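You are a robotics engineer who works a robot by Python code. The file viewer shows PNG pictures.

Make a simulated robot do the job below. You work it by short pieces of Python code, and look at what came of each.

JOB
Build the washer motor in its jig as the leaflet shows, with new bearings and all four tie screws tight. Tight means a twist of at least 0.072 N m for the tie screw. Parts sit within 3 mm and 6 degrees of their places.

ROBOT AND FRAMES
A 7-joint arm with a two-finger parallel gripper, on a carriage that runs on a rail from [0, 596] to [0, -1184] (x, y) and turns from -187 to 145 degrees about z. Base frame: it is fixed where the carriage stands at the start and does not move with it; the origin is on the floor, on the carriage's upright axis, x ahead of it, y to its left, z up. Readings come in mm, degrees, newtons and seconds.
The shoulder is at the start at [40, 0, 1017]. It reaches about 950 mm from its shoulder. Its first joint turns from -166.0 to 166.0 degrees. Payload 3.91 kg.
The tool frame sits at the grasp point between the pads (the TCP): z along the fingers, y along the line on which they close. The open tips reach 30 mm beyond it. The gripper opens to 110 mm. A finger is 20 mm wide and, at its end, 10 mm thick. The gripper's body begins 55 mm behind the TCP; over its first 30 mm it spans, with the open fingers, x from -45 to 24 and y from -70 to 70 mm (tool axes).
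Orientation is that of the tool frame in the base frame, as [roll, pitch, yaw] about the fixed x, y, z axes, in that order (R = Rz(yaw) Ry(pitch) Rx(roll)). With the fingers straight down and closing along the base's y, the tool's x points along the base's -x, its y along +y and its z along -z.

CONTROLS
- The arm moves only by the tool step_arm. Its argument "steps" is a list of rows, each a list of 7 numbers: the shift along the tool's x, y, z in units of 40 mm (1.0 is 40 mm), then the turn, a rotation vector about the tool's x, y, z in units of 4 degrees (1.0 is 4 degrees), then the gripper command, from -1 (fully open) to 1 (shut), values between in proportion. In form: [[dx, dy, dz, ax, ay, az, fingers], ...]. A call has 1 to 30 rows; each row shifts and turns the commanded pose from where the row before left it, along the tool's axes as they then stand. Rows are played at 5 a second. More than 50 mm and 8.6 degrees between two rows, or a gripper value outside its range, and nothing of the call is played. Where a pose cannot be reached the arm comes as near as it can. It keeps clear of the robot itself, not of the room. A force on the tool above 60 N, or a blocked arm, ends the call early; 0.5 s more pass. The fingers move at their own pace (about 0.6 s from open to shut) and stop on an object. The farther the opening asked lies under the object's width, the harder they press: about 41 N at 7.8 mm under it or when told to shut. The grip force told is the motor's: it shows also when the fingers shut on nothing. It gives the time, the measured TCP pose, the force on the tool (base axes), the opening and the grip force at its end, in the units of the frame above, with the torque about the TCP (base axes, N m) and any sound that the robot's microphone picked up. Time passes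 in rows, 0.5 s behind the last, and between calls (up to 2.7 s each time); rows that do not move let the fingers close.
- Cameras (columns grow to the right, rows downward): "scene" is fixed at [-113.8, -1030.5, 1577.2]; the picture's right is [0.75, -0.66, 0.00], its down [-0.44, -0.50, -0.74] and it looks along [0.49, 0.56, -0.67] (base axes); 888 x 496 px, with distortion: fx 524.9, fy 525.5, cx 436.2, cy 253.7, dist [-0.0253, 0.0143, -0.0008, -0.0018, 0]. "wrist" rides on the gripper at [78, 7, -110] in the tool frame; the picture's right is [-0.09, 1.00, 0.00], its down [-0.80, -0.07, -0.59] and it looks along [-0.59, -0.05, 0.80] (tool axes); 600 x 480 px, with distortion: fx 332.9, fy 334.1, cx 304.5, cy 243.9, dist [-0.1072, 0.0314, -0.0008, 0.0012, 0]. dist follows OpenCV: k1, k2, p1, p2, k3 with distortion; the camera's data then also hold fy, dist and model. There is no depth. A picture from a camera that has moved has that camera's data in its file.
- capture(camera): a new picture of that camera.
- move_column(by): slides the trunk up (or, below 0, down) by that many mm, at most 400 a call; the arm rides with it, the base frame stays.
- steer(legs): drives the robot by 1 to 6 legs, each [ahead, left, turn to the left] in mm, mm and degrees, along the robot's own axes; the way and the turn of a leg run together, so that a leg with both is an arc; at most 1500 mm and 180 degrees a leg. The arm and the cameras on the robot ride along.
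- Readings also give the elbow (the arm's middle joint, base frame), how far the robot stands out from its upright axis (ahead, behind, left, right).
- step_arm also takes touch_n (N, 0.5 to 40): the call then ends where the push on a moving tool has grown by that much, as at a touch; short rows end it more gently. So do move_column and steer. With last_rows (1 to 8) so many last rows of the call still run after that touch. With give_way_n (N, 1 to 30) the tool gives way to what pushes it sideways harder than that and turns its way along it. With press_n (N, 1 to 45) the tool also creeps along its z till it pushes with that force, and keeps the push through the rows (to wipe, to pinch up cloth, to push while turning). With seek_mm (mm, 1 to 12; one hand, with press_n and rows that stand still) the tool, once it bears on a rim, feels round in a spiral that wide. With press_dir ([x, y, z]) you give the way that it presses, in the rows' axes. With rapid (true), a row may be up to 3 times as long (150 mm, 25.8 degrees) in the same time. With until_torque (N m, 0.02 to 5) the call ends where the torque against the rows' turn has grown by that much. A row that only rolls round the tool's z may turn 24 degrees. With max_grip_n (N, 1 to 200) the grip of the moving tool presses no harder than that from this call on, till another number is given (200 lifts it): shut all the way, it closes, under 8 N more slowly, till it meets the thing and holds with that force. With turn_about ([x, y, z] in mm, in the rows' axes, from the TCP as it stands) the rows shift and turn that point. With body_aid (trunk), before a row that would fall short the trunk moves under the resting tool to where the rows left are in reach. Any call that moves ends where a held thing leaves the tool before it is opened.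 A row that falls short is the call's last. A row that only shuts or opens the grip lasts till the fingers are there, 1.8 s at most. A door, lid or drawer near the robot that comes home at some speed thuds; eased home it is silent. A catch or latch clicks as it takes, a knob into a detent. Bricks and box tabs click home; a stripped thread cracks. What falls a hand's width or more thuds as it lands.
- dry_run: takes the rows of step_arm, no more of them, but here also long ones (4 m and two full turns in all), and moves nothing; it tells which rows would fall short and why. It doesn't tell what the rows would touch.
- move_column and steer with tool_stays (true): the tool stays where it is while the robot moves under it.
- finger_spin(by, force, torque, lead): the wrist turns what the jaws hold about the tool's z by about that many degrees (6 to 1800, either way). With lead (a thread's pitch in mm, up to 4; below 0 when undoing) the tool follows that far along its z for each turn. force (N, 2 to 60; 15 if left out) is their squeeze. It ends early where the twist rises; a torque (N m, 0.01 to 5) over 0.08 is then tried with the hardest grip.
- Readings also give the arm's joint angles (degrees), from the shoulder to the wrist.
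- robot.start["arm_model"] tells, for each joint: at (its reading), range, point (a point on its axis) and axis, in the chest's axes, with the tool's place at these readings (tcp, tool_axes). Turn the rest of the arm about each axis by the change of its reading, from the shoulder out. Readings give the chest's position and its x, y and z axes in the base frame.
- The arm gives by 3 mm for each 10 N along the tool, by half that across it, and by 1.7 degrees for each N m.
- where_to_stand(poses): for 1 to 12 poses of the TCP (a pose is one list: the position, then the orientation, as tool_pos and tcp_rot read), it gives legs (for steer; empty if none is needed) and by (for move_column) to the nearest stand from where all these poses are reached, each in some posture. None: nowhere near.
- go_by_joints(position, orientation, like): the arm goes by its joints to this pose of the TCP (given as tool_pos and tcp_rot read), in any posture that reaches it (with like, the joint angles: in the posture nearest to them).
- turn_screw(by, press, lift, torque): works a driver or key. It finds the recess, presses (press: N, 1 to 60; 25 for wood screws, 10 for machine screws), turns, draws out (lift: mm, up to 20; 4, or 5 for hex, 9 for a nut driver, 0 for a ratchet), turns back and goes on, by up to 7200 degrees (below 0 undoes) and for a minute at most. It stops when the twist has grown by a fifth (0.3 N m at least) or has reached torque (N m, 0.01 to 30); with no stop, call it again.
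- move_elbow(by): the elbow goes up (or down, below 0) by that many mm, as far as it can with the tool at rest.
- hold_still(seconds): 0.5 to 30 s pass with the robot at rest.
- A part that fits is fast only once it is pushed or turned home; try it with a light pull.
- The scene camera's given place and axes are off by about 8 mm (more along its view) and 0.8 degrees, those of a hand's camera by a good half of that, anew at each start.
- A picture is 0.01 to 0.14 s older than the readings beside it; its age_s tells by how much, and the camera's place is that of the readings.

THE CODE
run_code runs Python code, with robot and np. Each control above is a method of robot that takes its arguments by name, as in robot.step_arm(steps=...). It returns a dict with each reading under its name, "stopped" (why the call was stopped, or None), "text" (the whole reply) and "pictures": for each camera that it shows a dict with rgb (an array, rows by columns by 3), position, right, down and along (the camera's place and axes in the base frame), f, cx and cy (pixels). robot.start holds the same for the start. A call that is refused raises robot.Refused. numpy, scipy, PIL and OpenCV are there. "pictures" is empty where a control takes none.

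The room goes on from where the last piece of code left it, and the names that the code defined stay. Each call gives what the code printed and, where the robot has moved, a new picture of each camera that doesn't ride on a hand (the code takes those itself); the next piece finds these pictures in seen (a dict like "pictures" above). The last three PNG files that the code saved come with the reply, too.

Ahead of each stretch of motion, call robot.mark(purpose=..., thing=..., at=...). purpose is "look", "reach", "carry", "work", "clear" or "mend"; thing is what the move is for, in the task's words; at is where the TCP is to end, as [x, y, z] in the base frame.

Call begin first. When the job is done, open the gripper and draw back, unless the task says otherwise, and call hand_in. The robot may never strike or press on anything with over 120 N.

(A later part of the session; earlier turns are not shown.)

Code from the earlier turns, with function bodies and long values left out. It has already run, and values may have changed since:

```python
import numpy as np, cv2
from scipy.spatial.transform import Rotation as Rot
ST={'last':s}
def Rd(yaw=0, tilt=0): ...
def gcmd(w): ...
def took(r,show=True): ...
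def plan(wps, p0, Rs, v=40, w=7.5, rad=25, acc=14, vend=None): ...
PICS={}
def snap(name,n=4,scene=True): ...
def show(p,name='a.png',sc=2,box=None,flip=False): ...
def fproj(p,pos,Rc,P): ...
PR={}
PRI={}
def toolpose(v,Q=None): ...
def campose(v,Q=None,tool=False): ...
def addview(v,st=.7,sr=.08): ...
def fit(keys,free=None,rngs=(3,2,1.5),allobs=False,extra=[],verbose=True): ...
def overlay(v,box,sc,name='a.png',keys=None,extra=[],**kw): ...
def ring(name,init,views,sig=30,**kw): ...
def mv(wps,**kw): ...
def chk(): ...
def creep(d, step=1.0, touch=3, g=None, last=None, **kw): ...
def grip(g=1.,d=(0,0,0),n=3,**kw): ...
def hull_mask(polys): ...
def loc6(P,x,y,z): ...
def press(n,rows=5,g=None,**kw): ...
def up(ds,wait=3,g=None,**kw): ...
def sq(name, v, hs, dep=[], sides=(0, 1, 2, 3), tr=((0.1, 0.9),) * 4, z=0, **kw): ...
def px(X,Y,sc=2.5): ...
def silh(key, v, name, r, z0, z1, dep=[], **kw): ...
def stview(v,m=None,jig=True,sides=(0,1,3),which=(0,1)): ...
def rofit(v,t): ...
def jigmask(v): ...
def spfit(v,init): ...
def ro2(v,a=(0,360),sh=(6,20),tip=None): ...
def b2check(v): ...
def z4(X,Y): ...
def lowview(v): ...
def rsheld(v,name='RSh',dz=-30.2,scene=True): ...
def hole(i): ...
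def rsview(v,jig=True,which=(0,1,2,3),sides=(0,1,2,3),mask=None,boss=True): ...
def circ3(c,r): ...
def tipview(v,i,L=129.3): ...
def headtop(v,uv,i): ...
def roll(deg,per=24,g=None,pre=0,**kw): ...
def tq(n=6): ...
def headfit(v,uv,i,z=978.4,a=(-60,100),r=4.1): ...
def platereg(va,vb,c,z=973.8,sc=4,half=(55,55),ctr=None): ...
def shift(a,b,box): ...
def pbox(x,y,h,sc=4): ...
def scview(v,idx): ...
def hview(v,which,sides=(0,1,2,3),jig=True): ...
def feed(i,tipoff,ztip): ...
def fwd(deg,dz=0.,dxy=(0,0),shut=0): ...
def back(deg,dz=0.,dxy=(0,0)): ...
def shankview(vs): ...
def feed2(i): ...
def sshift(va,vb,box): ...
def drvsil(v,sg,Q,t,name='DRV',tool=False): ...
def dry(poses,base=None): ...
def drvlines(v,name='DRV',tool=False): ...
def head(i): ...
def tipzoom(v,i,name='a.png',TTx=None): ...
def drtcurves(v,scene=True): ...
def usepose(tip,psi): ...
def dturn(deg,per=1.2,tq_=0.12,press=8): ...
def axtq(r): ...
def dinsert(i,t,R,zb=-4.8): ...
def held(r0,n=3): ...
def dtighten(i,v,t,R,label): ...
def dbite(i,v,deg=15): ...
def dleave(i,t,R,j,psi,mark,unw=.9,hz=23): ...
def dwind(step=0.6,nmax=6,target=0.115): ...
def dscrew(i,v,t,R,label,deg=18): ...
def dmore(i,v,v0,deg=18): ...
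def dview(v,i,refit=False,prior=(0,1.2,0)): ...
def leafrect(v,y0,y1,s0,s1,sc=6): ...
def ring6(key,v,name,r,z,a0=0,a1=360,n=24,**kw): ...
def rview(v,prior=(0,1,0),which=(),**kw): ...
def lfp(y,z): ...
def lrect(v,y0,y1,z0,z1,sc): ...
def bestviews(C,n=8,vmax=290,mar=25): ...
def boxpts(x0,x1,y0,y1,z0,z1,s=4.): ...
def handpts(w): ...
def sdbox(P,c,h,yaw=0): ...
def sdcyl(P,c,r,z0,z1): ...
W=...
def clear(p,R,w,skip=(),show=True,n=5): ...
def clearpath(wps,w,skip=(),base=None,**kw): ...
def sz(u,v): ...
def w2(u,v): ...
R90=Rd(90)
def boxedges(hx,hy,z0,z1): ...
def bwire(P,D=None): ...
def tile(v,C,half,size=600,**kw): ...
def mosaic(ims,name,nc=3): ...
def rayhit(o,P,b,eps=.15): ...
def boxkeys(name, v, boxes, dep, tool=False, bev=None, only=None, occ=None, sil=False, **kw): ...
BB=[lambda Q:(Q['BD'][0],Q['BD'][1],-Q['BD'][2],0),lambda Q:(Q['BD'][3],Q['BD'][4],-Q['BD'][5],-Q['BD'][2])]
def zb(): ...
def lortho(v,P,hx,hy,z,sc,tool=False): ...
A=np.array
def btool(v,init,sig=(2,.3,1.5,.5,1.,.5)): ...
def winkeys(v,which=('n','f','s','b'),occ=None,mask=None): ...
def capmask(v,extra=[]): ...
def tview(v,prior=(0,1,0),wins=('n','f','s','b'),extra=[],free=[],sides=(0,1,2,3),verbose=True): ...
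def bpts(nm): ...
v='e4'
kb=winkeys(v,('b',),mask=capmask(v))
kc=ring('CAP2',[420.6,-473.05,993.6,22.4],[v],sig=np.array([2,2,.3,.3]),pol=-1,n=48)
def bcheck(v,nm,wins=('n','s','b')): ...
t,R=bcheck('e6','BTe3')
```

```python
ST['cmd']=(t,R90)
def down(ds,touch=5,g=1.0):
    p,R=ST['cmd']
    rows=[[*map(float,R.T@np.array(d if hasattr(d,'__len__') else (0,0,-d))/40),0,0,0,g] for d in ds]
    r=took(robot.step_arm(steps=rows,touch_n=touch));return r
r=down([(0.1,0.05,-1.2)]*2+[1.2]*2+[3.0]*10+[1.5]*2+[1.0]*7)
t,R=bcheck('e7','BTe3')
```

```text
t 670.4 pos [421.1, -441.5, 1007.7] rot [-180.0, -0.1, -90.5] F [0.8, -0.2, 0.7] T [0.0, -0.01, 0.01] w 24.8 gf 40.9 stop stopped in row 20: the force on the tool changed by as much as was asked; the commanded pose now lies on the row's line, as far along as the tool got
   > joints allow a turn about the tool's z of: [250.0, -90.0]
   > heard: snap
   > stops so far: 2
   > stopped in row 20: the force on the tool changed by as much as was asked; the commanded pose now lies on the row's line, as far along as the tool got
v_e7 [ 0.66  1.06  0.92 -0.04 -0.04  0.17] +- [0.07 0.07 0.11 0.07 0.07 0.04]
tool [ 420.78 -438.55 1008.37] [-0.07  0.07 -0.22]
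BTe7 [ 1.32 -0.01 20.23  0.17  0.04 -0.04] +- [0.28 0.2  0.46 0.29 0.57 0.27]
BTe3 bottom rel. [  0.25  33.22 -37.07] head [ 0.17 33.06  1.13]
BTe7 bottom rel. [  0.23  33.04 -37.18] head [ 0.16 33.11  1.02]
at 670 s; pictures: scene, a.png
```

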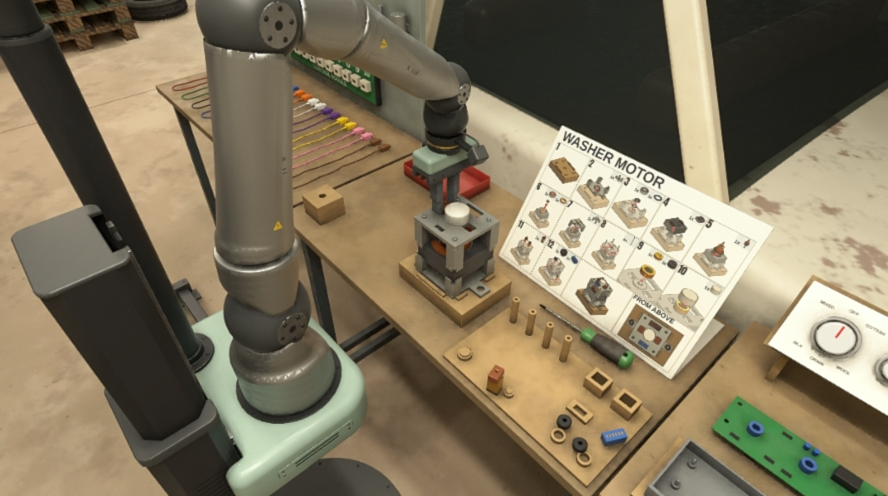

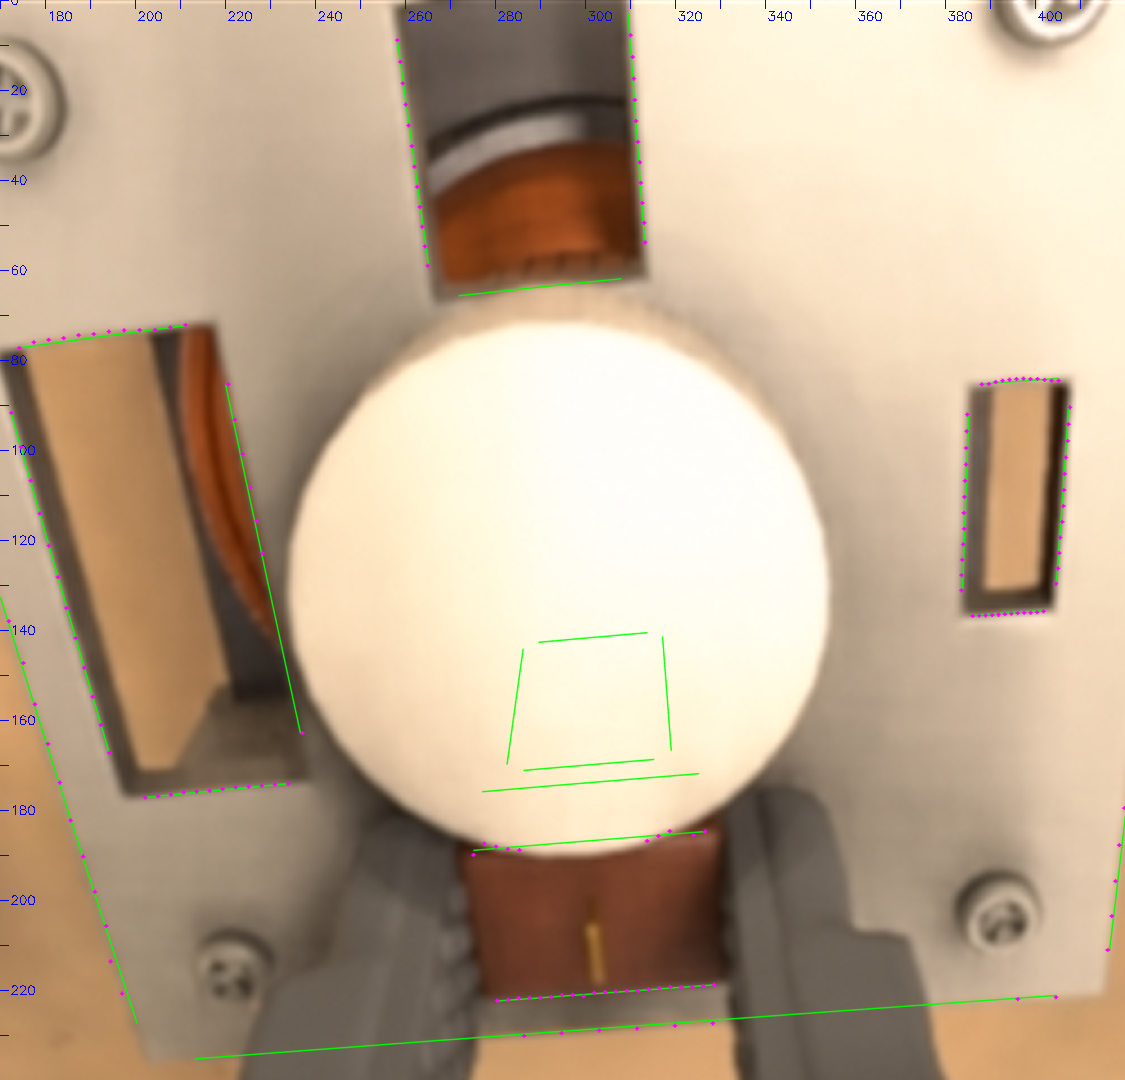

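```python
def heard(r): return [x for x in r['text'].split('\n') if 'heard' in x]
robot.mark(purpose='work',thing='carbon brush',at=[420.8,-438.6,1008])
r=press(10,rows=5);F=r['mean force'][2];print(heard(r))
r=up([F*0.3],wait=3,max_grip_n=2);F=r['mean force'][2]
d=(F+2)*0.36
r=up([d/2,d/2],wait=3);print(heard(r))
t,R=bcheck('e8','BTe3')
```

```text
t 671.5 pos [421.1, -441.5, 1007.7] rot [-180.0, 0.1, -90.4] F [-1.4, 2.3, 10.6] T [0.1, 0.1, -0.02] w 24.8 gf 41.4 stop None
   > mean force: [-1.08, 3.12, 8.89]
   > joints allow a turn about the tool's z of: [250.0, -90.0]
   > stops so far: 2
[]
t 672.4 pos [421.2, -441.7, 1007.7] rot [179.9, 0.3, -90.6] F [-0.8, 2.8, 2.9] T [0.08, 0.01, 0.03] w 25.3 gf 4.9 stop None
   > mean force: [-0.85, 2.86, 1.93]
   > joints allow a turn about the tool's z of: [250.0, -90.0]
   > stops so far: 2
t 673.5 pos [421.2, -441.7, 1007.7] rot [179.9, 0.3, -90.6] F [0.2, 2.6, 0.1] T [0.04, -0.02, 0.01] w 25.3 gf 5.9 stop None
   > mean force: [-0.72, 3.22, -0.15]
   > joints allow a turn about the tool's z of: [250.0, -90.0]
   > stops so far: 2
[]
v_e8 [-0.15  1.71  0.35 -0.03 -0.02  0.22] +- [0.07 0.07 0.11 0.07 0.07 0.04]
tool [ 420.81 -438.76 1008.28] [ 0.22  0.07 -0.18]
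BTe8 [ 1.26 -0.01 20.21  0.16 -0.   -0.03] +- [0.28 0.2  0.46 0.29 0.57 0.27]
BTe3 bottom rel. [  0.28  33.37 -37.16] head [ 0.2  33.02  1.04]
BTe8 bottom rel. [  0.25  33.3  -37.25] head [ 0.19 33.15  0.95]
at 674 s; pictures: scene, a.png
```

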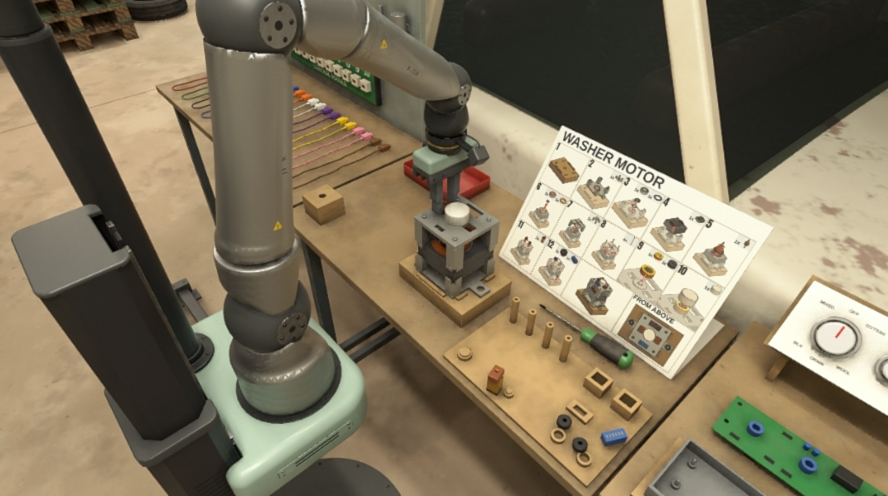

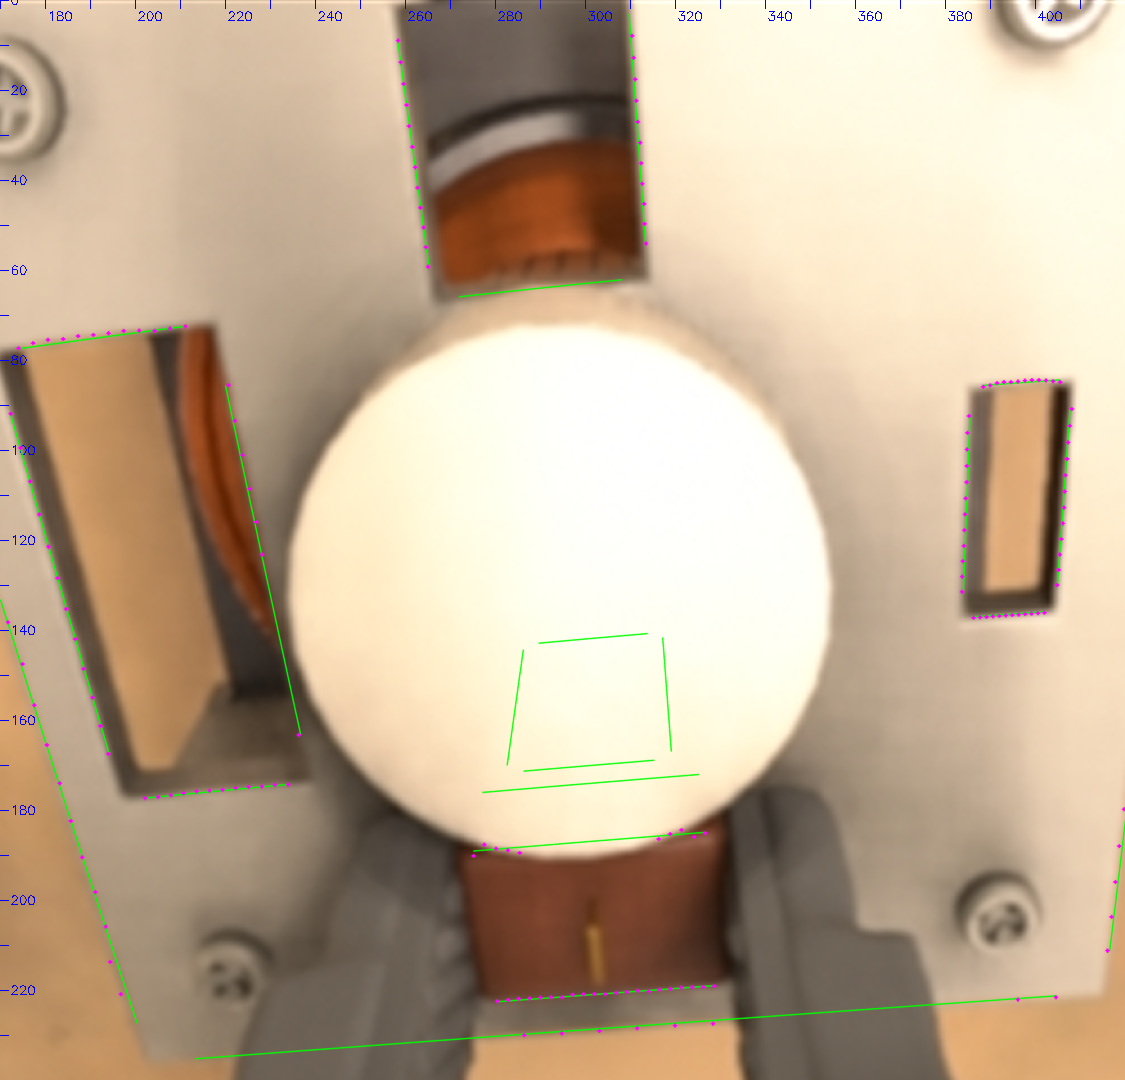

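```python
r=grip(1.0,d=(0,0.4,0.8),n=4);print(heard(r))
t,R=bcheck('e9','BTe3')
```

```text
t 674.4 pos [421.2, -441.6, 1007.7] rot [179.9, 0.2, -90.6] F [0.4, 0.0, -3.0] T [-0.03, -0.01, -0.02] w 25.4 gf 4.3 stop None
   > mean force: [-0.15, 0.16, -2.76]
   > joints allow a turn about the tool's z of: [250.0, -90.0]
   > stops so far: 2
[]
v_e9 [-0.16  1.75  0.31 -0.03 -0.02  0.22] +- [0.07 0.07 0.11 0.07 0.07 0.04]
tool [ 420.83 -438.71 1008.3 ] [ 0.12  0.11 -0.19]
BTe9 [ 1.28 -0.01 20.19  0.17 -0.05 -0.05] +- [0.28 0.2  0.46 0.29 0.57 0.27]
BTe3 bottom rel. [  0.24  33.29 -37.13] head [ 0.19 33.01  1.07]
BTe9 bottom rel. [  0.23  33.25 -37.2 ] head [ 0.19 33.13  0.99]
at 674 s; pictures: scene, a.png
```

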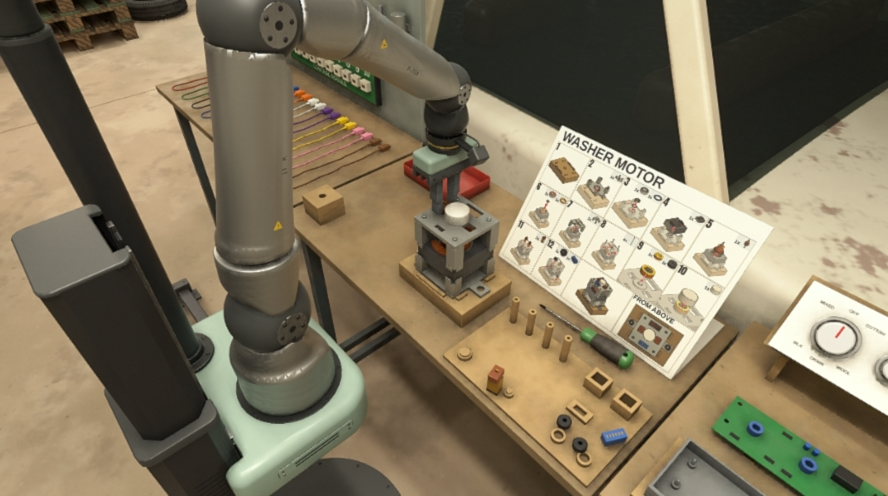

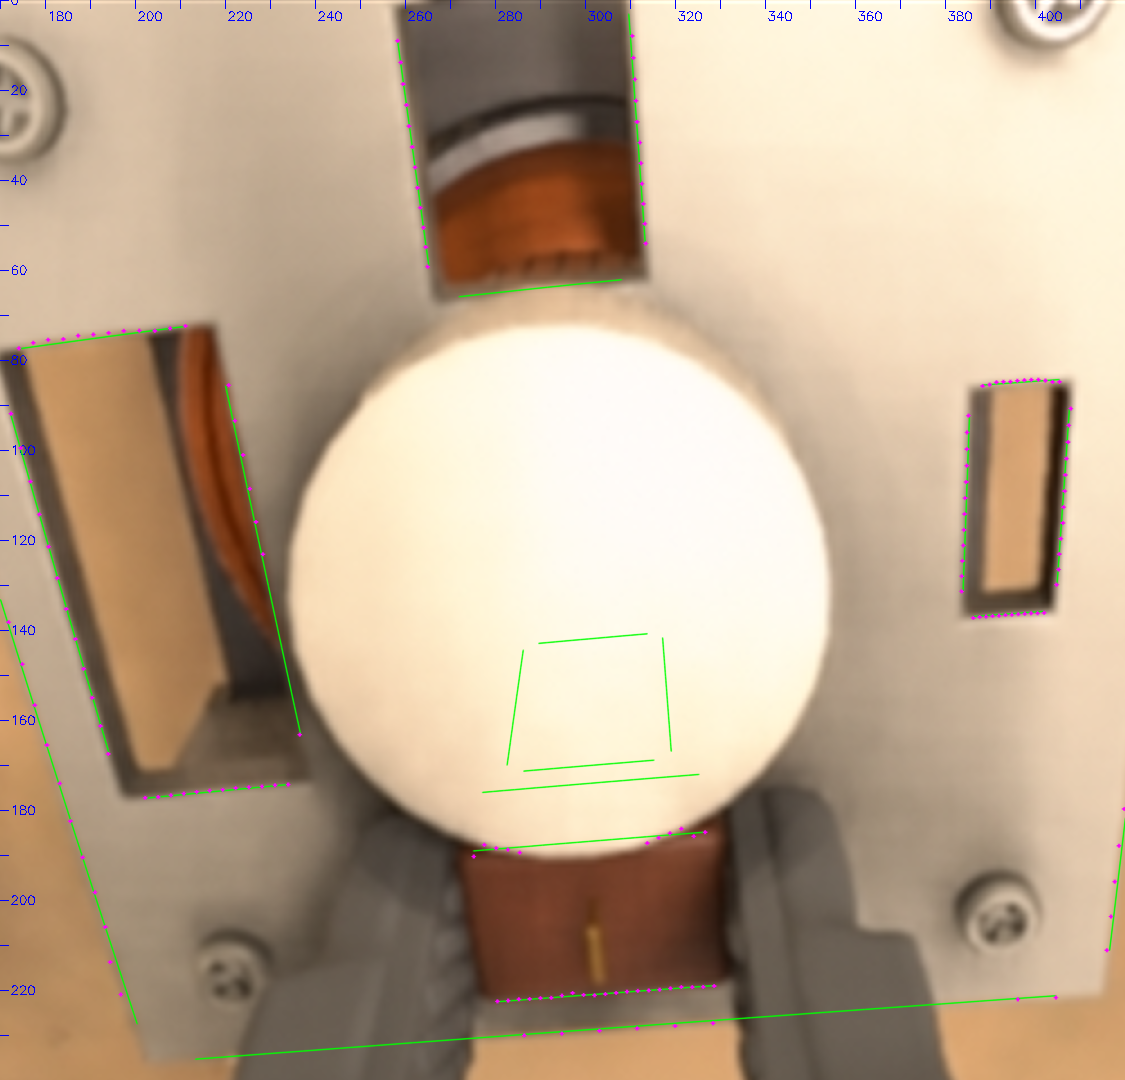

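```python
W['bA']=lambda P:np.minimum(sdbox(P,(420.8,-440,981),(13,9,7.2)),sdbox(P,(420.8,-440,988),(1,3,8)))
RB1=Rd(104.8)
t,R=toolpose('e9');ST['cmd']=(t,R90)
wp=[(A([420.8,-438.7,1040.]),R90),(A([380,-560,1040.]),Rd(95)),(A([297.4,-706.4,950.]),RB1),(A([297.4,-706.4,899.]),RB1)]
clearpath(wp,40,rad=[12,60,40]);dry(wp+[(A([297.4,-706.4,878.]),RB1)])
robot.mark(purpose='clear',thing='carbon brush',at=[420.8,-438.7,1040])
r=grip(gcmd(40),d=(0,0,-0.6),n=2,max_grip_n=200);print(heard(r))
snap('e10',scene=False);ks=tview('e10',prior=(0,1.5,.4));t,R=toolpose('e10');print(t);ST['cmd']=(t,R90)
robot.mark(purpose='reach',thing='carbon brush',at=[297.4,-706.4,879])
r=mv(wp,rad=[12,60,40],v=42)
snap('f1');chk()
show(PICS['f1'],'a.png',2)
```

```text
bA (7.0, 'tip', [421.0, -439.0, 1019.0])
   top (8.6, 'tip', [421.0, -439.0, 1019.0])
   br1 (11.4, 'tip', [297.0, -706.0, 899.0])
   heads (12.6, 'tip', [421.0, -439.0, 1019.0])
   motor (14.8, 'tip', [421.0, -439.0, 1019.0])
   peg (50.9, 'tip', [297.0, -706.0, 899.0])
every row is in reach
t 675.6 pos [421.3, -441.5, 1007.9] rot [179.9, 0.2, -90.6] F [0.1, -0.3, 0.5] T [0.0, -0.02, 0.0] w 39.8 gf 0.0 stop None
   > joints allow a turn about the tool's z of: [250.0, -90.0]
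   > stops so far: 2
[]
v_e10 [-0.14  1.75  0.25 -0.02 -0.02  0.22] +- [0.07 0.07 0.11 0.07 0.07 0.04]
[ 420.93 -438.62 1008.54]
t 678.6 pos [295.6, -707.4, 897.8] rot [179.9, 0.1, -75.5] F [0.0, 0.7, -0.4] T [-0.02, 0.02, 0.0] w 39.8 gf 0.0 stop None
   > joints allow a turn about the tool's z of: [360.0, -20.0]
   > stops so far: 2
  cmd [ 297.4 -706.4  899. ] pic-cmd [-2.57 -0.18 -2.31] rot [ 0.1   0.22 -0.12] read-cmd [-1.8 -1.  -1.2]
at 679 s; pictures: scene, a.png
```

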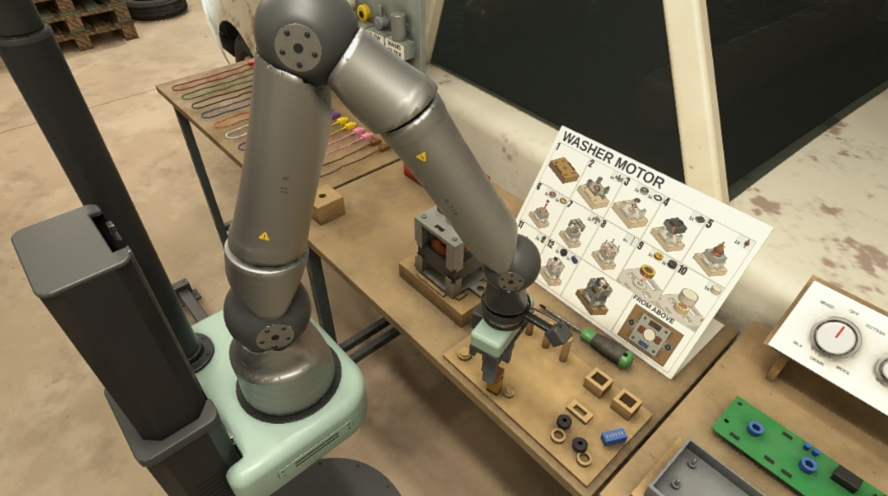

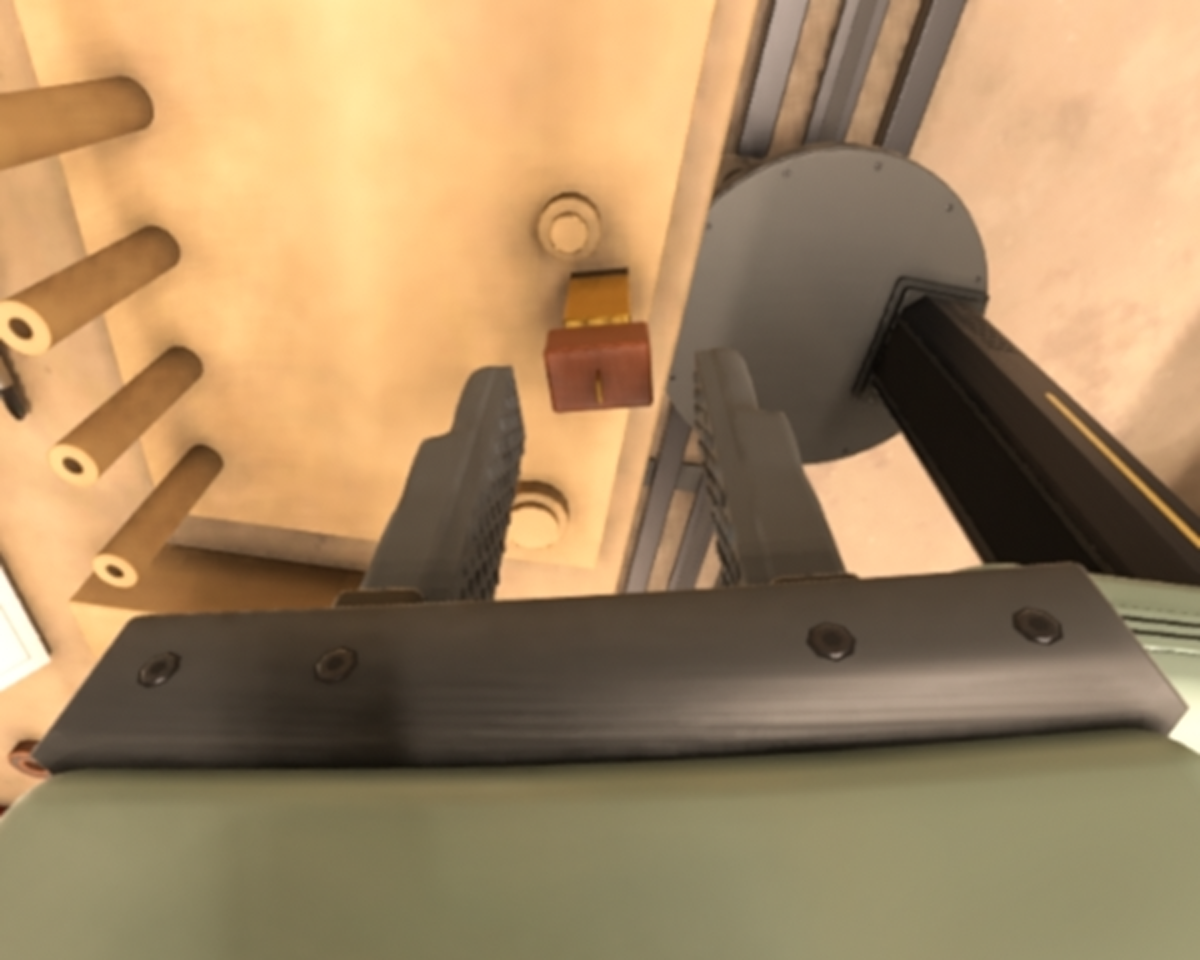

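```python
addview('f1');PR['v_f1'][:3]=(.5,1,0.5)
for rg in[(5,3),(2,1.5)]:
    ks=boxkeys('BR1','f1',BB,['BD'],bev=[1,0]);fit(ks,free=['v_f1'],rngs=rg)
t,R=toolpose('f1');print(t,np.degrees(Rot.from_matrix(R@RB1.T).as_rotvec()),PR['BR1'][:3]-t)
mosaic([tile('f1',PR['BR1'][:3]-[0,0,15],30,900,keys=ks)],'a.png',1)
```

```text
v_f1 [ 0.97 -0.84  1.45 -0.04 -0.02 -0.01] +- [0.08 0.18 0.34 0.07 0.07 0.08]
v_f1 [ 0.97 -0.84  1.45 -0.04 -0.02 -0.01] +- [0.08 0.18 0.34 0.07 0.07 0.08]
[ 295.8  -707.42  898.14] [ 0.07  0.2  -0.13] [  1.64   1.05 -37.97]
at 679 s; pictures: a.png
```

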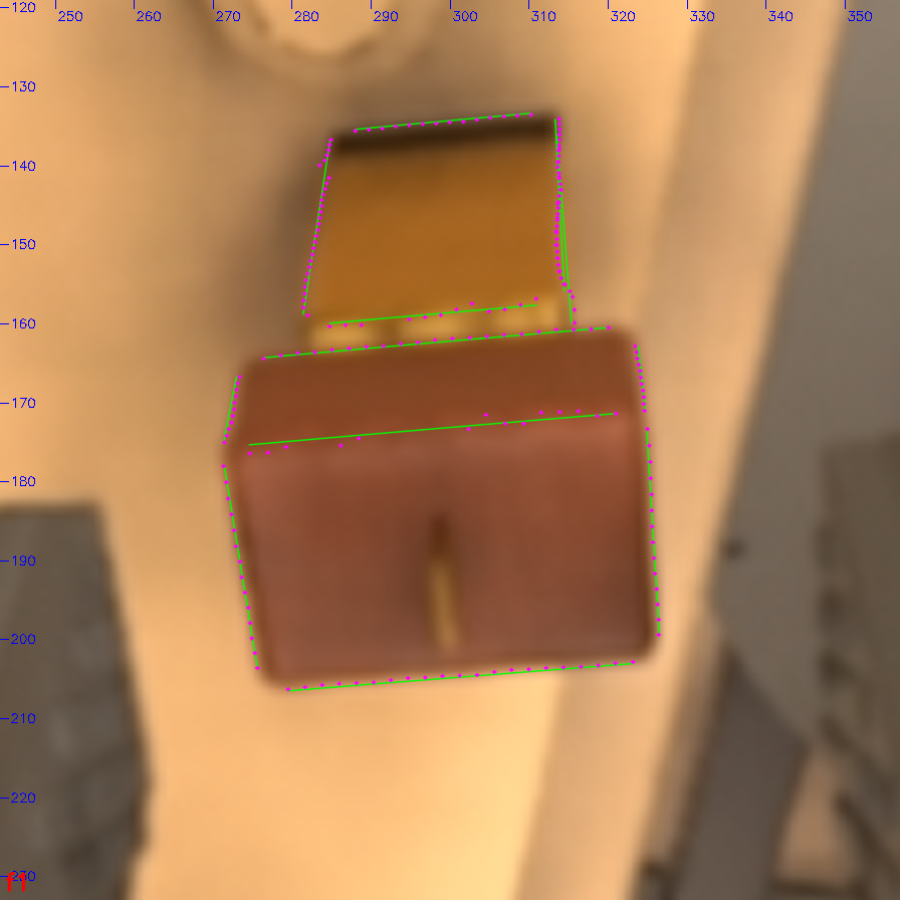

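```python
t,R=toolpose('f1');ST['cmd']=(t,RB1)
r=mv([(t+[1.64,1.05,-18.6],RB1)],v=12,w_open=34)
r=grip(1.0,n=3)
snap('f2',scene=False);chk()
nm,ks=btool('f2',[0.5,0,19.5,0,0,0]);overlay('f2',(262,130,342,230),8,'a.png',keys=ks);
```

```text
t 679.5 pos [297.0, -706.7, 879.3] rot [179.8, 0.2, -75.5] F [0.3, 0.1, 0.2] T [0.02, -0.01, 0.0] w 33.7 gf 0.1 stop None
   > joints allow a turn about the tool's z of: [360.0, -90.0]
   > stops so far: 2
t 680.5 pos [296.9, -706.7, 879.6] rot [179.9, 0.1, -75.5] F [-0.5, -0.8, 0.2] T [-0.02, 0.01, -0.05] w 24.8 gf 41.7 stop None
   > mean force: [0.13, 0.05, 0.5]
   > joints allow a turn about the tool's z of: [360.0, -90.0]
   > stops so far: 2
  cmd [ 297.44 -706.37  879.54] pic-cmd [-0.44  0.2  -0.52] rot [ 0.15  0.1  -0.22] read-cmd [-0.54 -0.33  0.06]
BTf2 [ 0.76 -0.13 19.79 -0.16 -0.07  0.06] +- [0.31 0.15 0.53 0.22 0.21 0.32]
at 681 s; pictures: scene, a.png
```

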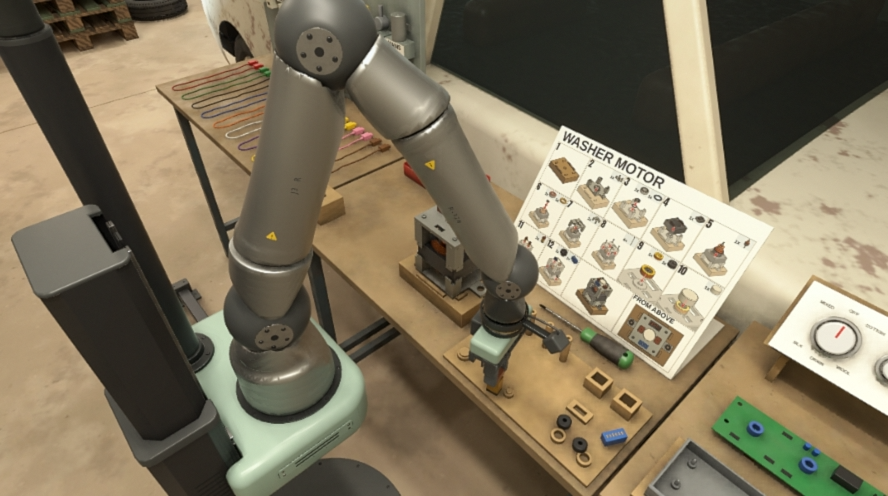

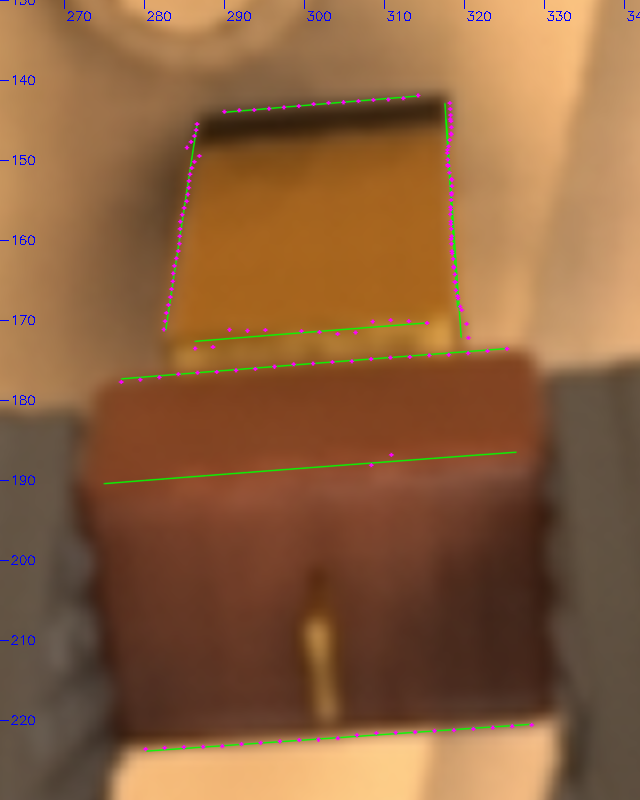

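```python
W.pop('br1')
p,_=ST['cmd']
wp=[(A([p[0],p[1],965.]),RB1),(A([400,-575,1066.]),Rd(92)),(A([420.8,-509.0,1066.]),R90),(A([420.8,-509.0,1053.5]),R90)]
path,_=plan(wp,*ST['cmd'],v=10,w=3,rad=[45,40,10],acc=50)
Pb=boxpts(-10,11.5,-9,9,20,72)
print(sorted((min(round(float(W[k](q+Pb@Rq.T).min()),1) for q,Rq in path),k) for k in('motor','top','heads','posts','peg')))
robot.mark(purpose='carry',thing='carbon brush',at=[420.6,-505.6,1008])
r=mv(wp,rad=[45,40,10],v=34)
t,R=bcheck('f3','BTf2',wins=('s','b'))
```

```text
[(3.1, 'peg'), (3.5, 'top'), (7.5, 'motor'), (27.3, 'heads'), (99.6, 'posts')]
t 683.6 pos [420.8, -510.3, 1055.0] rot [-179.7, 0.1, -90.1] F [0.0, 0.9, -1.6] T [0.03, 0.0, 0.05] w 24.8 gf 41.3 stop None
   > joints allow a turn about the tool's z of: [260.0, -80.0]
   > stops so far: 2
v_f3 [ 0.55  1.87  1.28  0.02 -0.05  0.11] +- [0.15 0.15 0.21 0.07 0.08 0.06]
tool [ 421.76 -507.4  1054.94] [ 0.19 -0.25  0.16]
BTf3 [ 0.98 -0.02 19.48 -0.37  0.27  0.15] +- [0.22 0.12 0.37 0.17 0.19 0.24]
BTf2 bottom rel. [  1.44 -34.83   9.83] head [  1.37 -35.    48.03]
BTf3 bottom rel. [  1.14 -35.36  10.14] head [  1.21 -35.3   48.34]
at 684 s; pictures: scene, a.png
```

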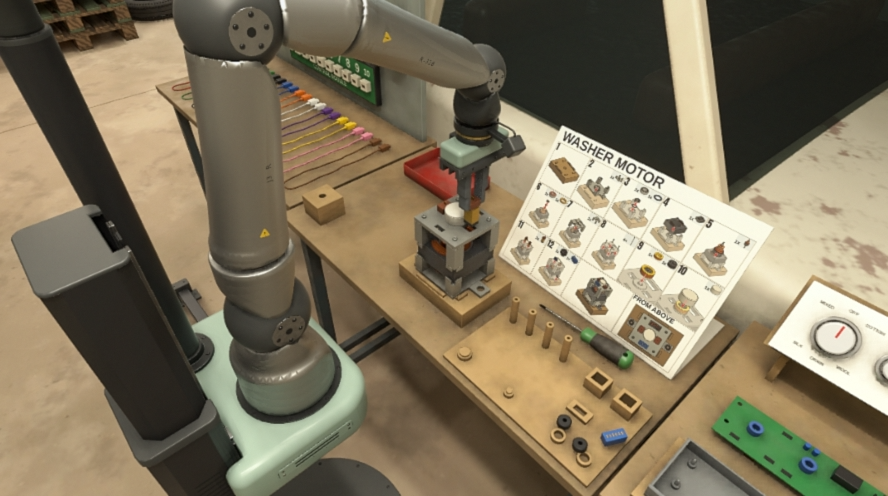

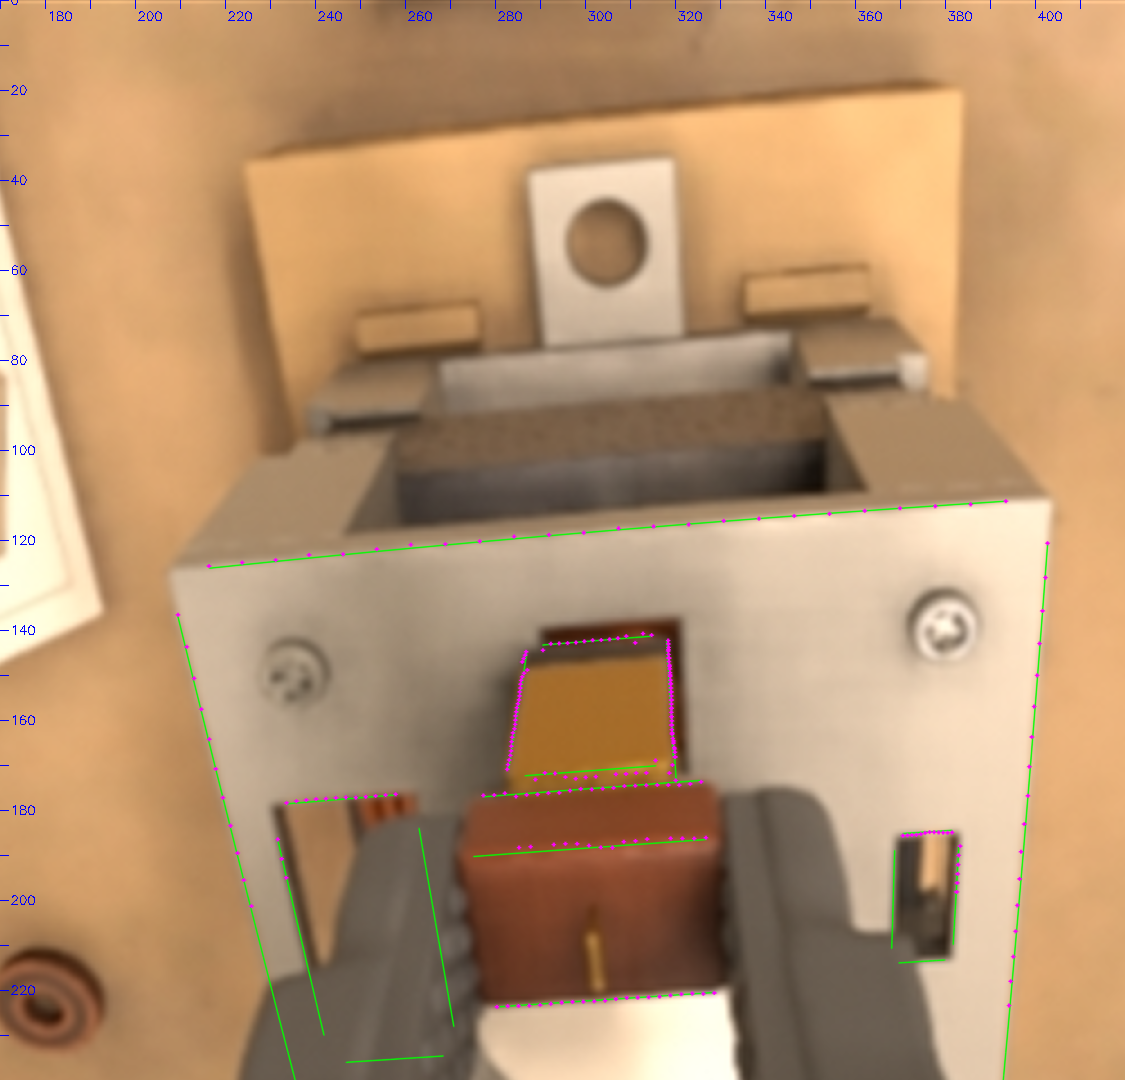

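```python
ST['cmd']=(t,R90)
r=creep((-1.35,1.45,-7.5),step=2,touch=3)
t,R=bcheck('f4','BTf2',wins=('s','b'))
```

```text
t 684.7 pos [420.6, -509.3, 1046.7] rot [-179.7, 0.1, -90.1] F [-0.3, 0.4, -0.8] T [0.01, -0.06, 0.01] w 24.8 gf 40.9 stop None
   > joints allow a turn about the tool's z of: [260.0, -80.0]
   > stops so far: 2
v_f4 [ 0.74  2.01  1.18  0.03 -0.05  0.09] +- [0.14 0.14 0.2  0.07 0.08 0.06]
tool [ 420.18 -506.77 1047.02] [ 0.19 -0.25  0.19]
BTf4 [ 0.93 -0.05 19.56 -0.23  0.18  0.19] +- [0.22 0.12 0.37 0.17 0.18 0.24]
BTf2 bottom rel. [ -0.13 -34.19   1.91] head [ -0.2  -34.37  40.11]
BTf4 bottom rel. [ -0.28 -34.59   2.14] head [ -0.29 -34.6   40.34]
at 685 s; pictures: scene, a.png
```

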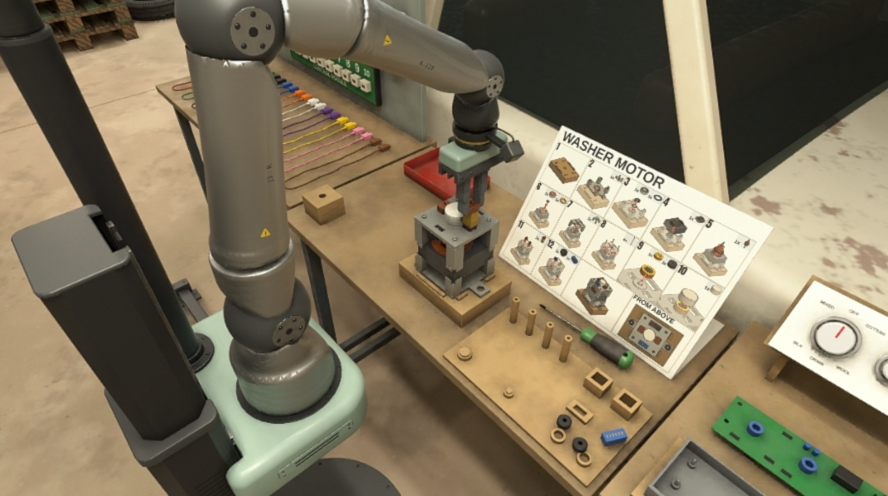

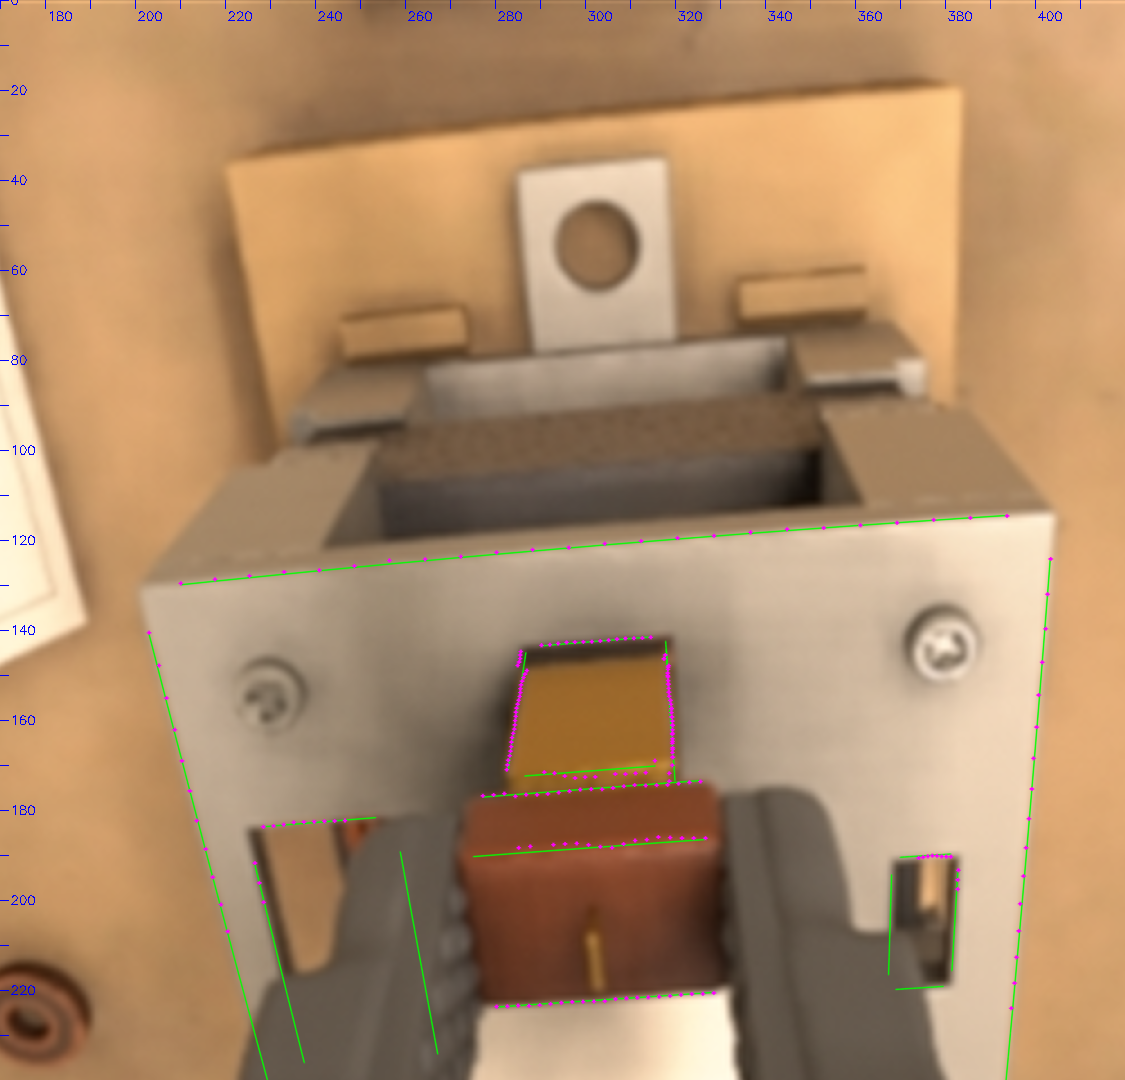

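```python
ST['cmd']=(t,R90)
r=creep((0.1,1.0,-0.6),step=1.2,touch=3)
t,R=bcheck('f5','BTf2',wins=('s','b'))
b=t+R@loc6(PR['BTf2'],0,0,51.5)-PR['RS2'][:3]
if abs(b[0])<.5 and -33.6<b[1]<-32.9:
    ST['cmd']=(t,R90)
    r=down([1.2]*3+[3.0]*10+[1.5]*2+[1.0]*7);print(heard(r))
    t,R=bcheck('f6','BTf2',wins=('s','b'))
```

```text
t 685.2 pos [420.4, -507.2, 1046.3] rot [-179.7, 0.1, -90.1] F [0.3, -0.4, -0.3] T [0.01, -0.04, 0.01] w 24.8 gf 41.1 stop None
   > joints allow a turn about the tool's z of: [260.0, -80.0]
   > stops so far: 2
v_f5 [ 0.53  1.29 -0.1   0.   -0.03  0.06] +- [0.14 0.13 0.2  0.07 0.08 0.06]
tool [ 419.98 -505.18 1046.99] [ 0.11 -0.32  0.21]
BTf5 [ 0.78  0.01 19.46 -0.24  2.23  0.16] +- [0.22 0.12 0.37 0.18 0.2  0.24]
BTf2 bottom rel. [ -0.25 -32.7    1.88] head [ -0.36 -32.82  40.08]
BTf5 bottom rel. [ -0.47 -34.78   2.25] head [ -0.53 -33.37  40.42]
at 685 s; pictures: scene, a.png
```

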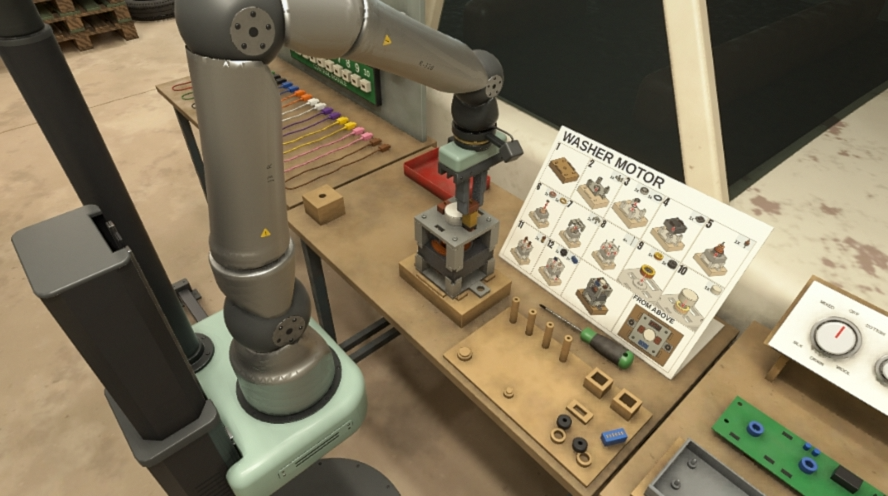

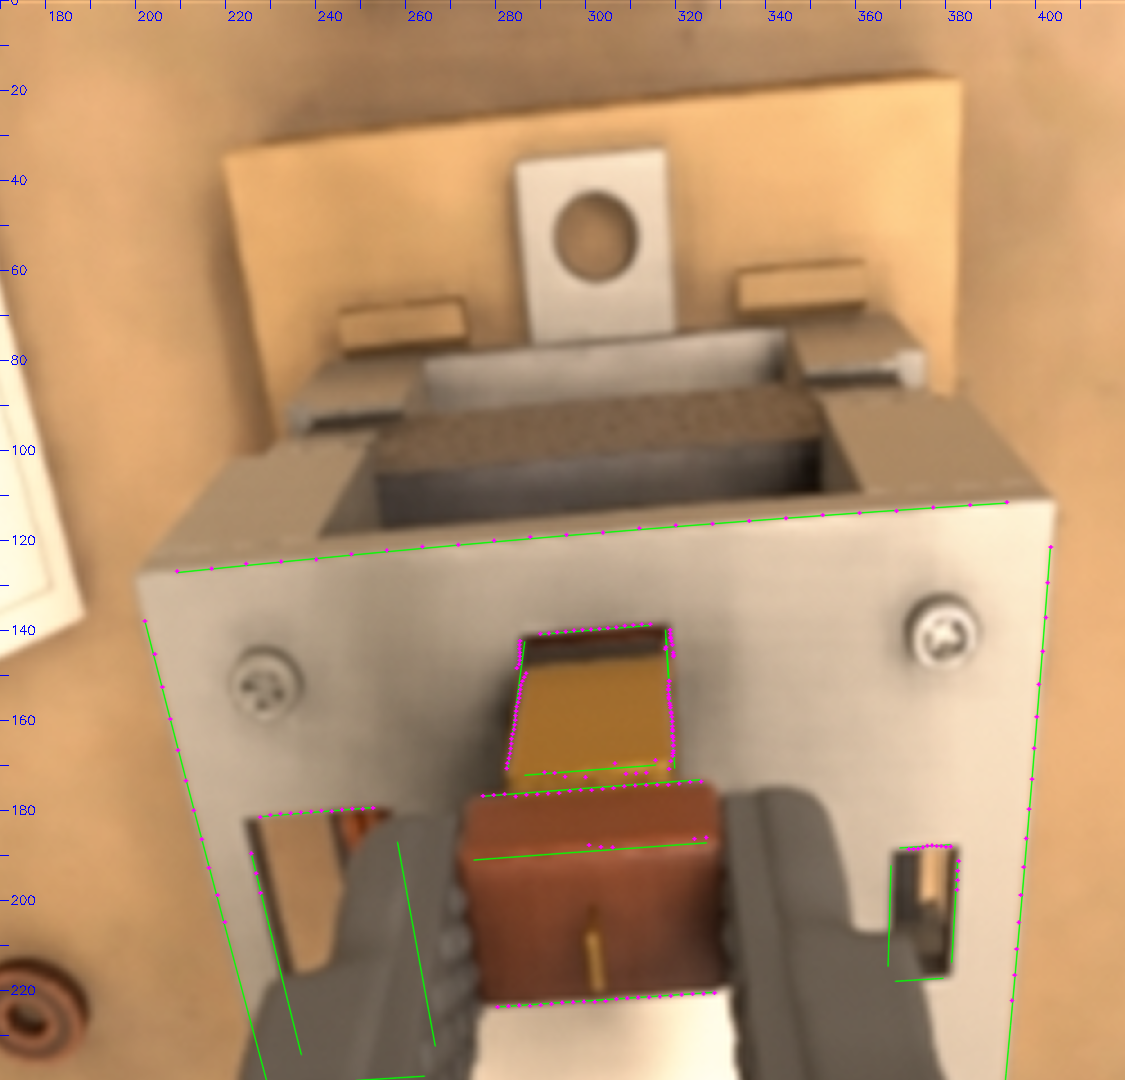

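```python
ST['cmd']=(t,R90)
r=down([(0.1,-0.15,-1.2)]*2+[1.2]+[3.0]*10+[1.5]*2+[1.0]*7);print(heard(r))
t,R=bcheck('f6','BTf2',wins=('s','b'))
```

```text
t 689.5 pos [420.8, -507.4, 1007.0] rot [-179.7, 0.1, -90.1] F [0.1, 0.5, -3.7] T [-0.02, 0.01, 0.04] w 24.8 gf 40.8 stop stopped in row 19: the force on the tool changed by as much as was asked; the commanded pose now lies on the row's line, as far along as the tool got
   > joints allow a turn about the tool's z of: [260.0, -80.0]
   > heard: snap
   > stops so far: 2
   > stopped in row 19: the force on the tool changed by as much as was asked; the commanded pose now lies on the row's line, as far along as the tool got
['heard: snap']
v_f6 [-1.    1.94  0.82  0.01 -0.02  0.09] +- [0.1  0.12 0.16 0.08 0.08 0.07]
tool [ 420.12 -504.84 1007.11] [ 0.12 -0.26  0.12]
BTf6 [ 1.18 -0.2  19.48 -0.17 -1.28  0.12] +- [0.22 0.15 0.41 0.28 0.17 0.26]
BTf2 bottom rel. [ -0.19 -32.35 -38.  ] head [ -0.26 -32.48   0.2 ]
BTf6 bottom rel. [ -0.13 -31.68 -37.67] head [ -0.19 -32.61   0.52]
at 690 s; pictures: scene, a.png
```

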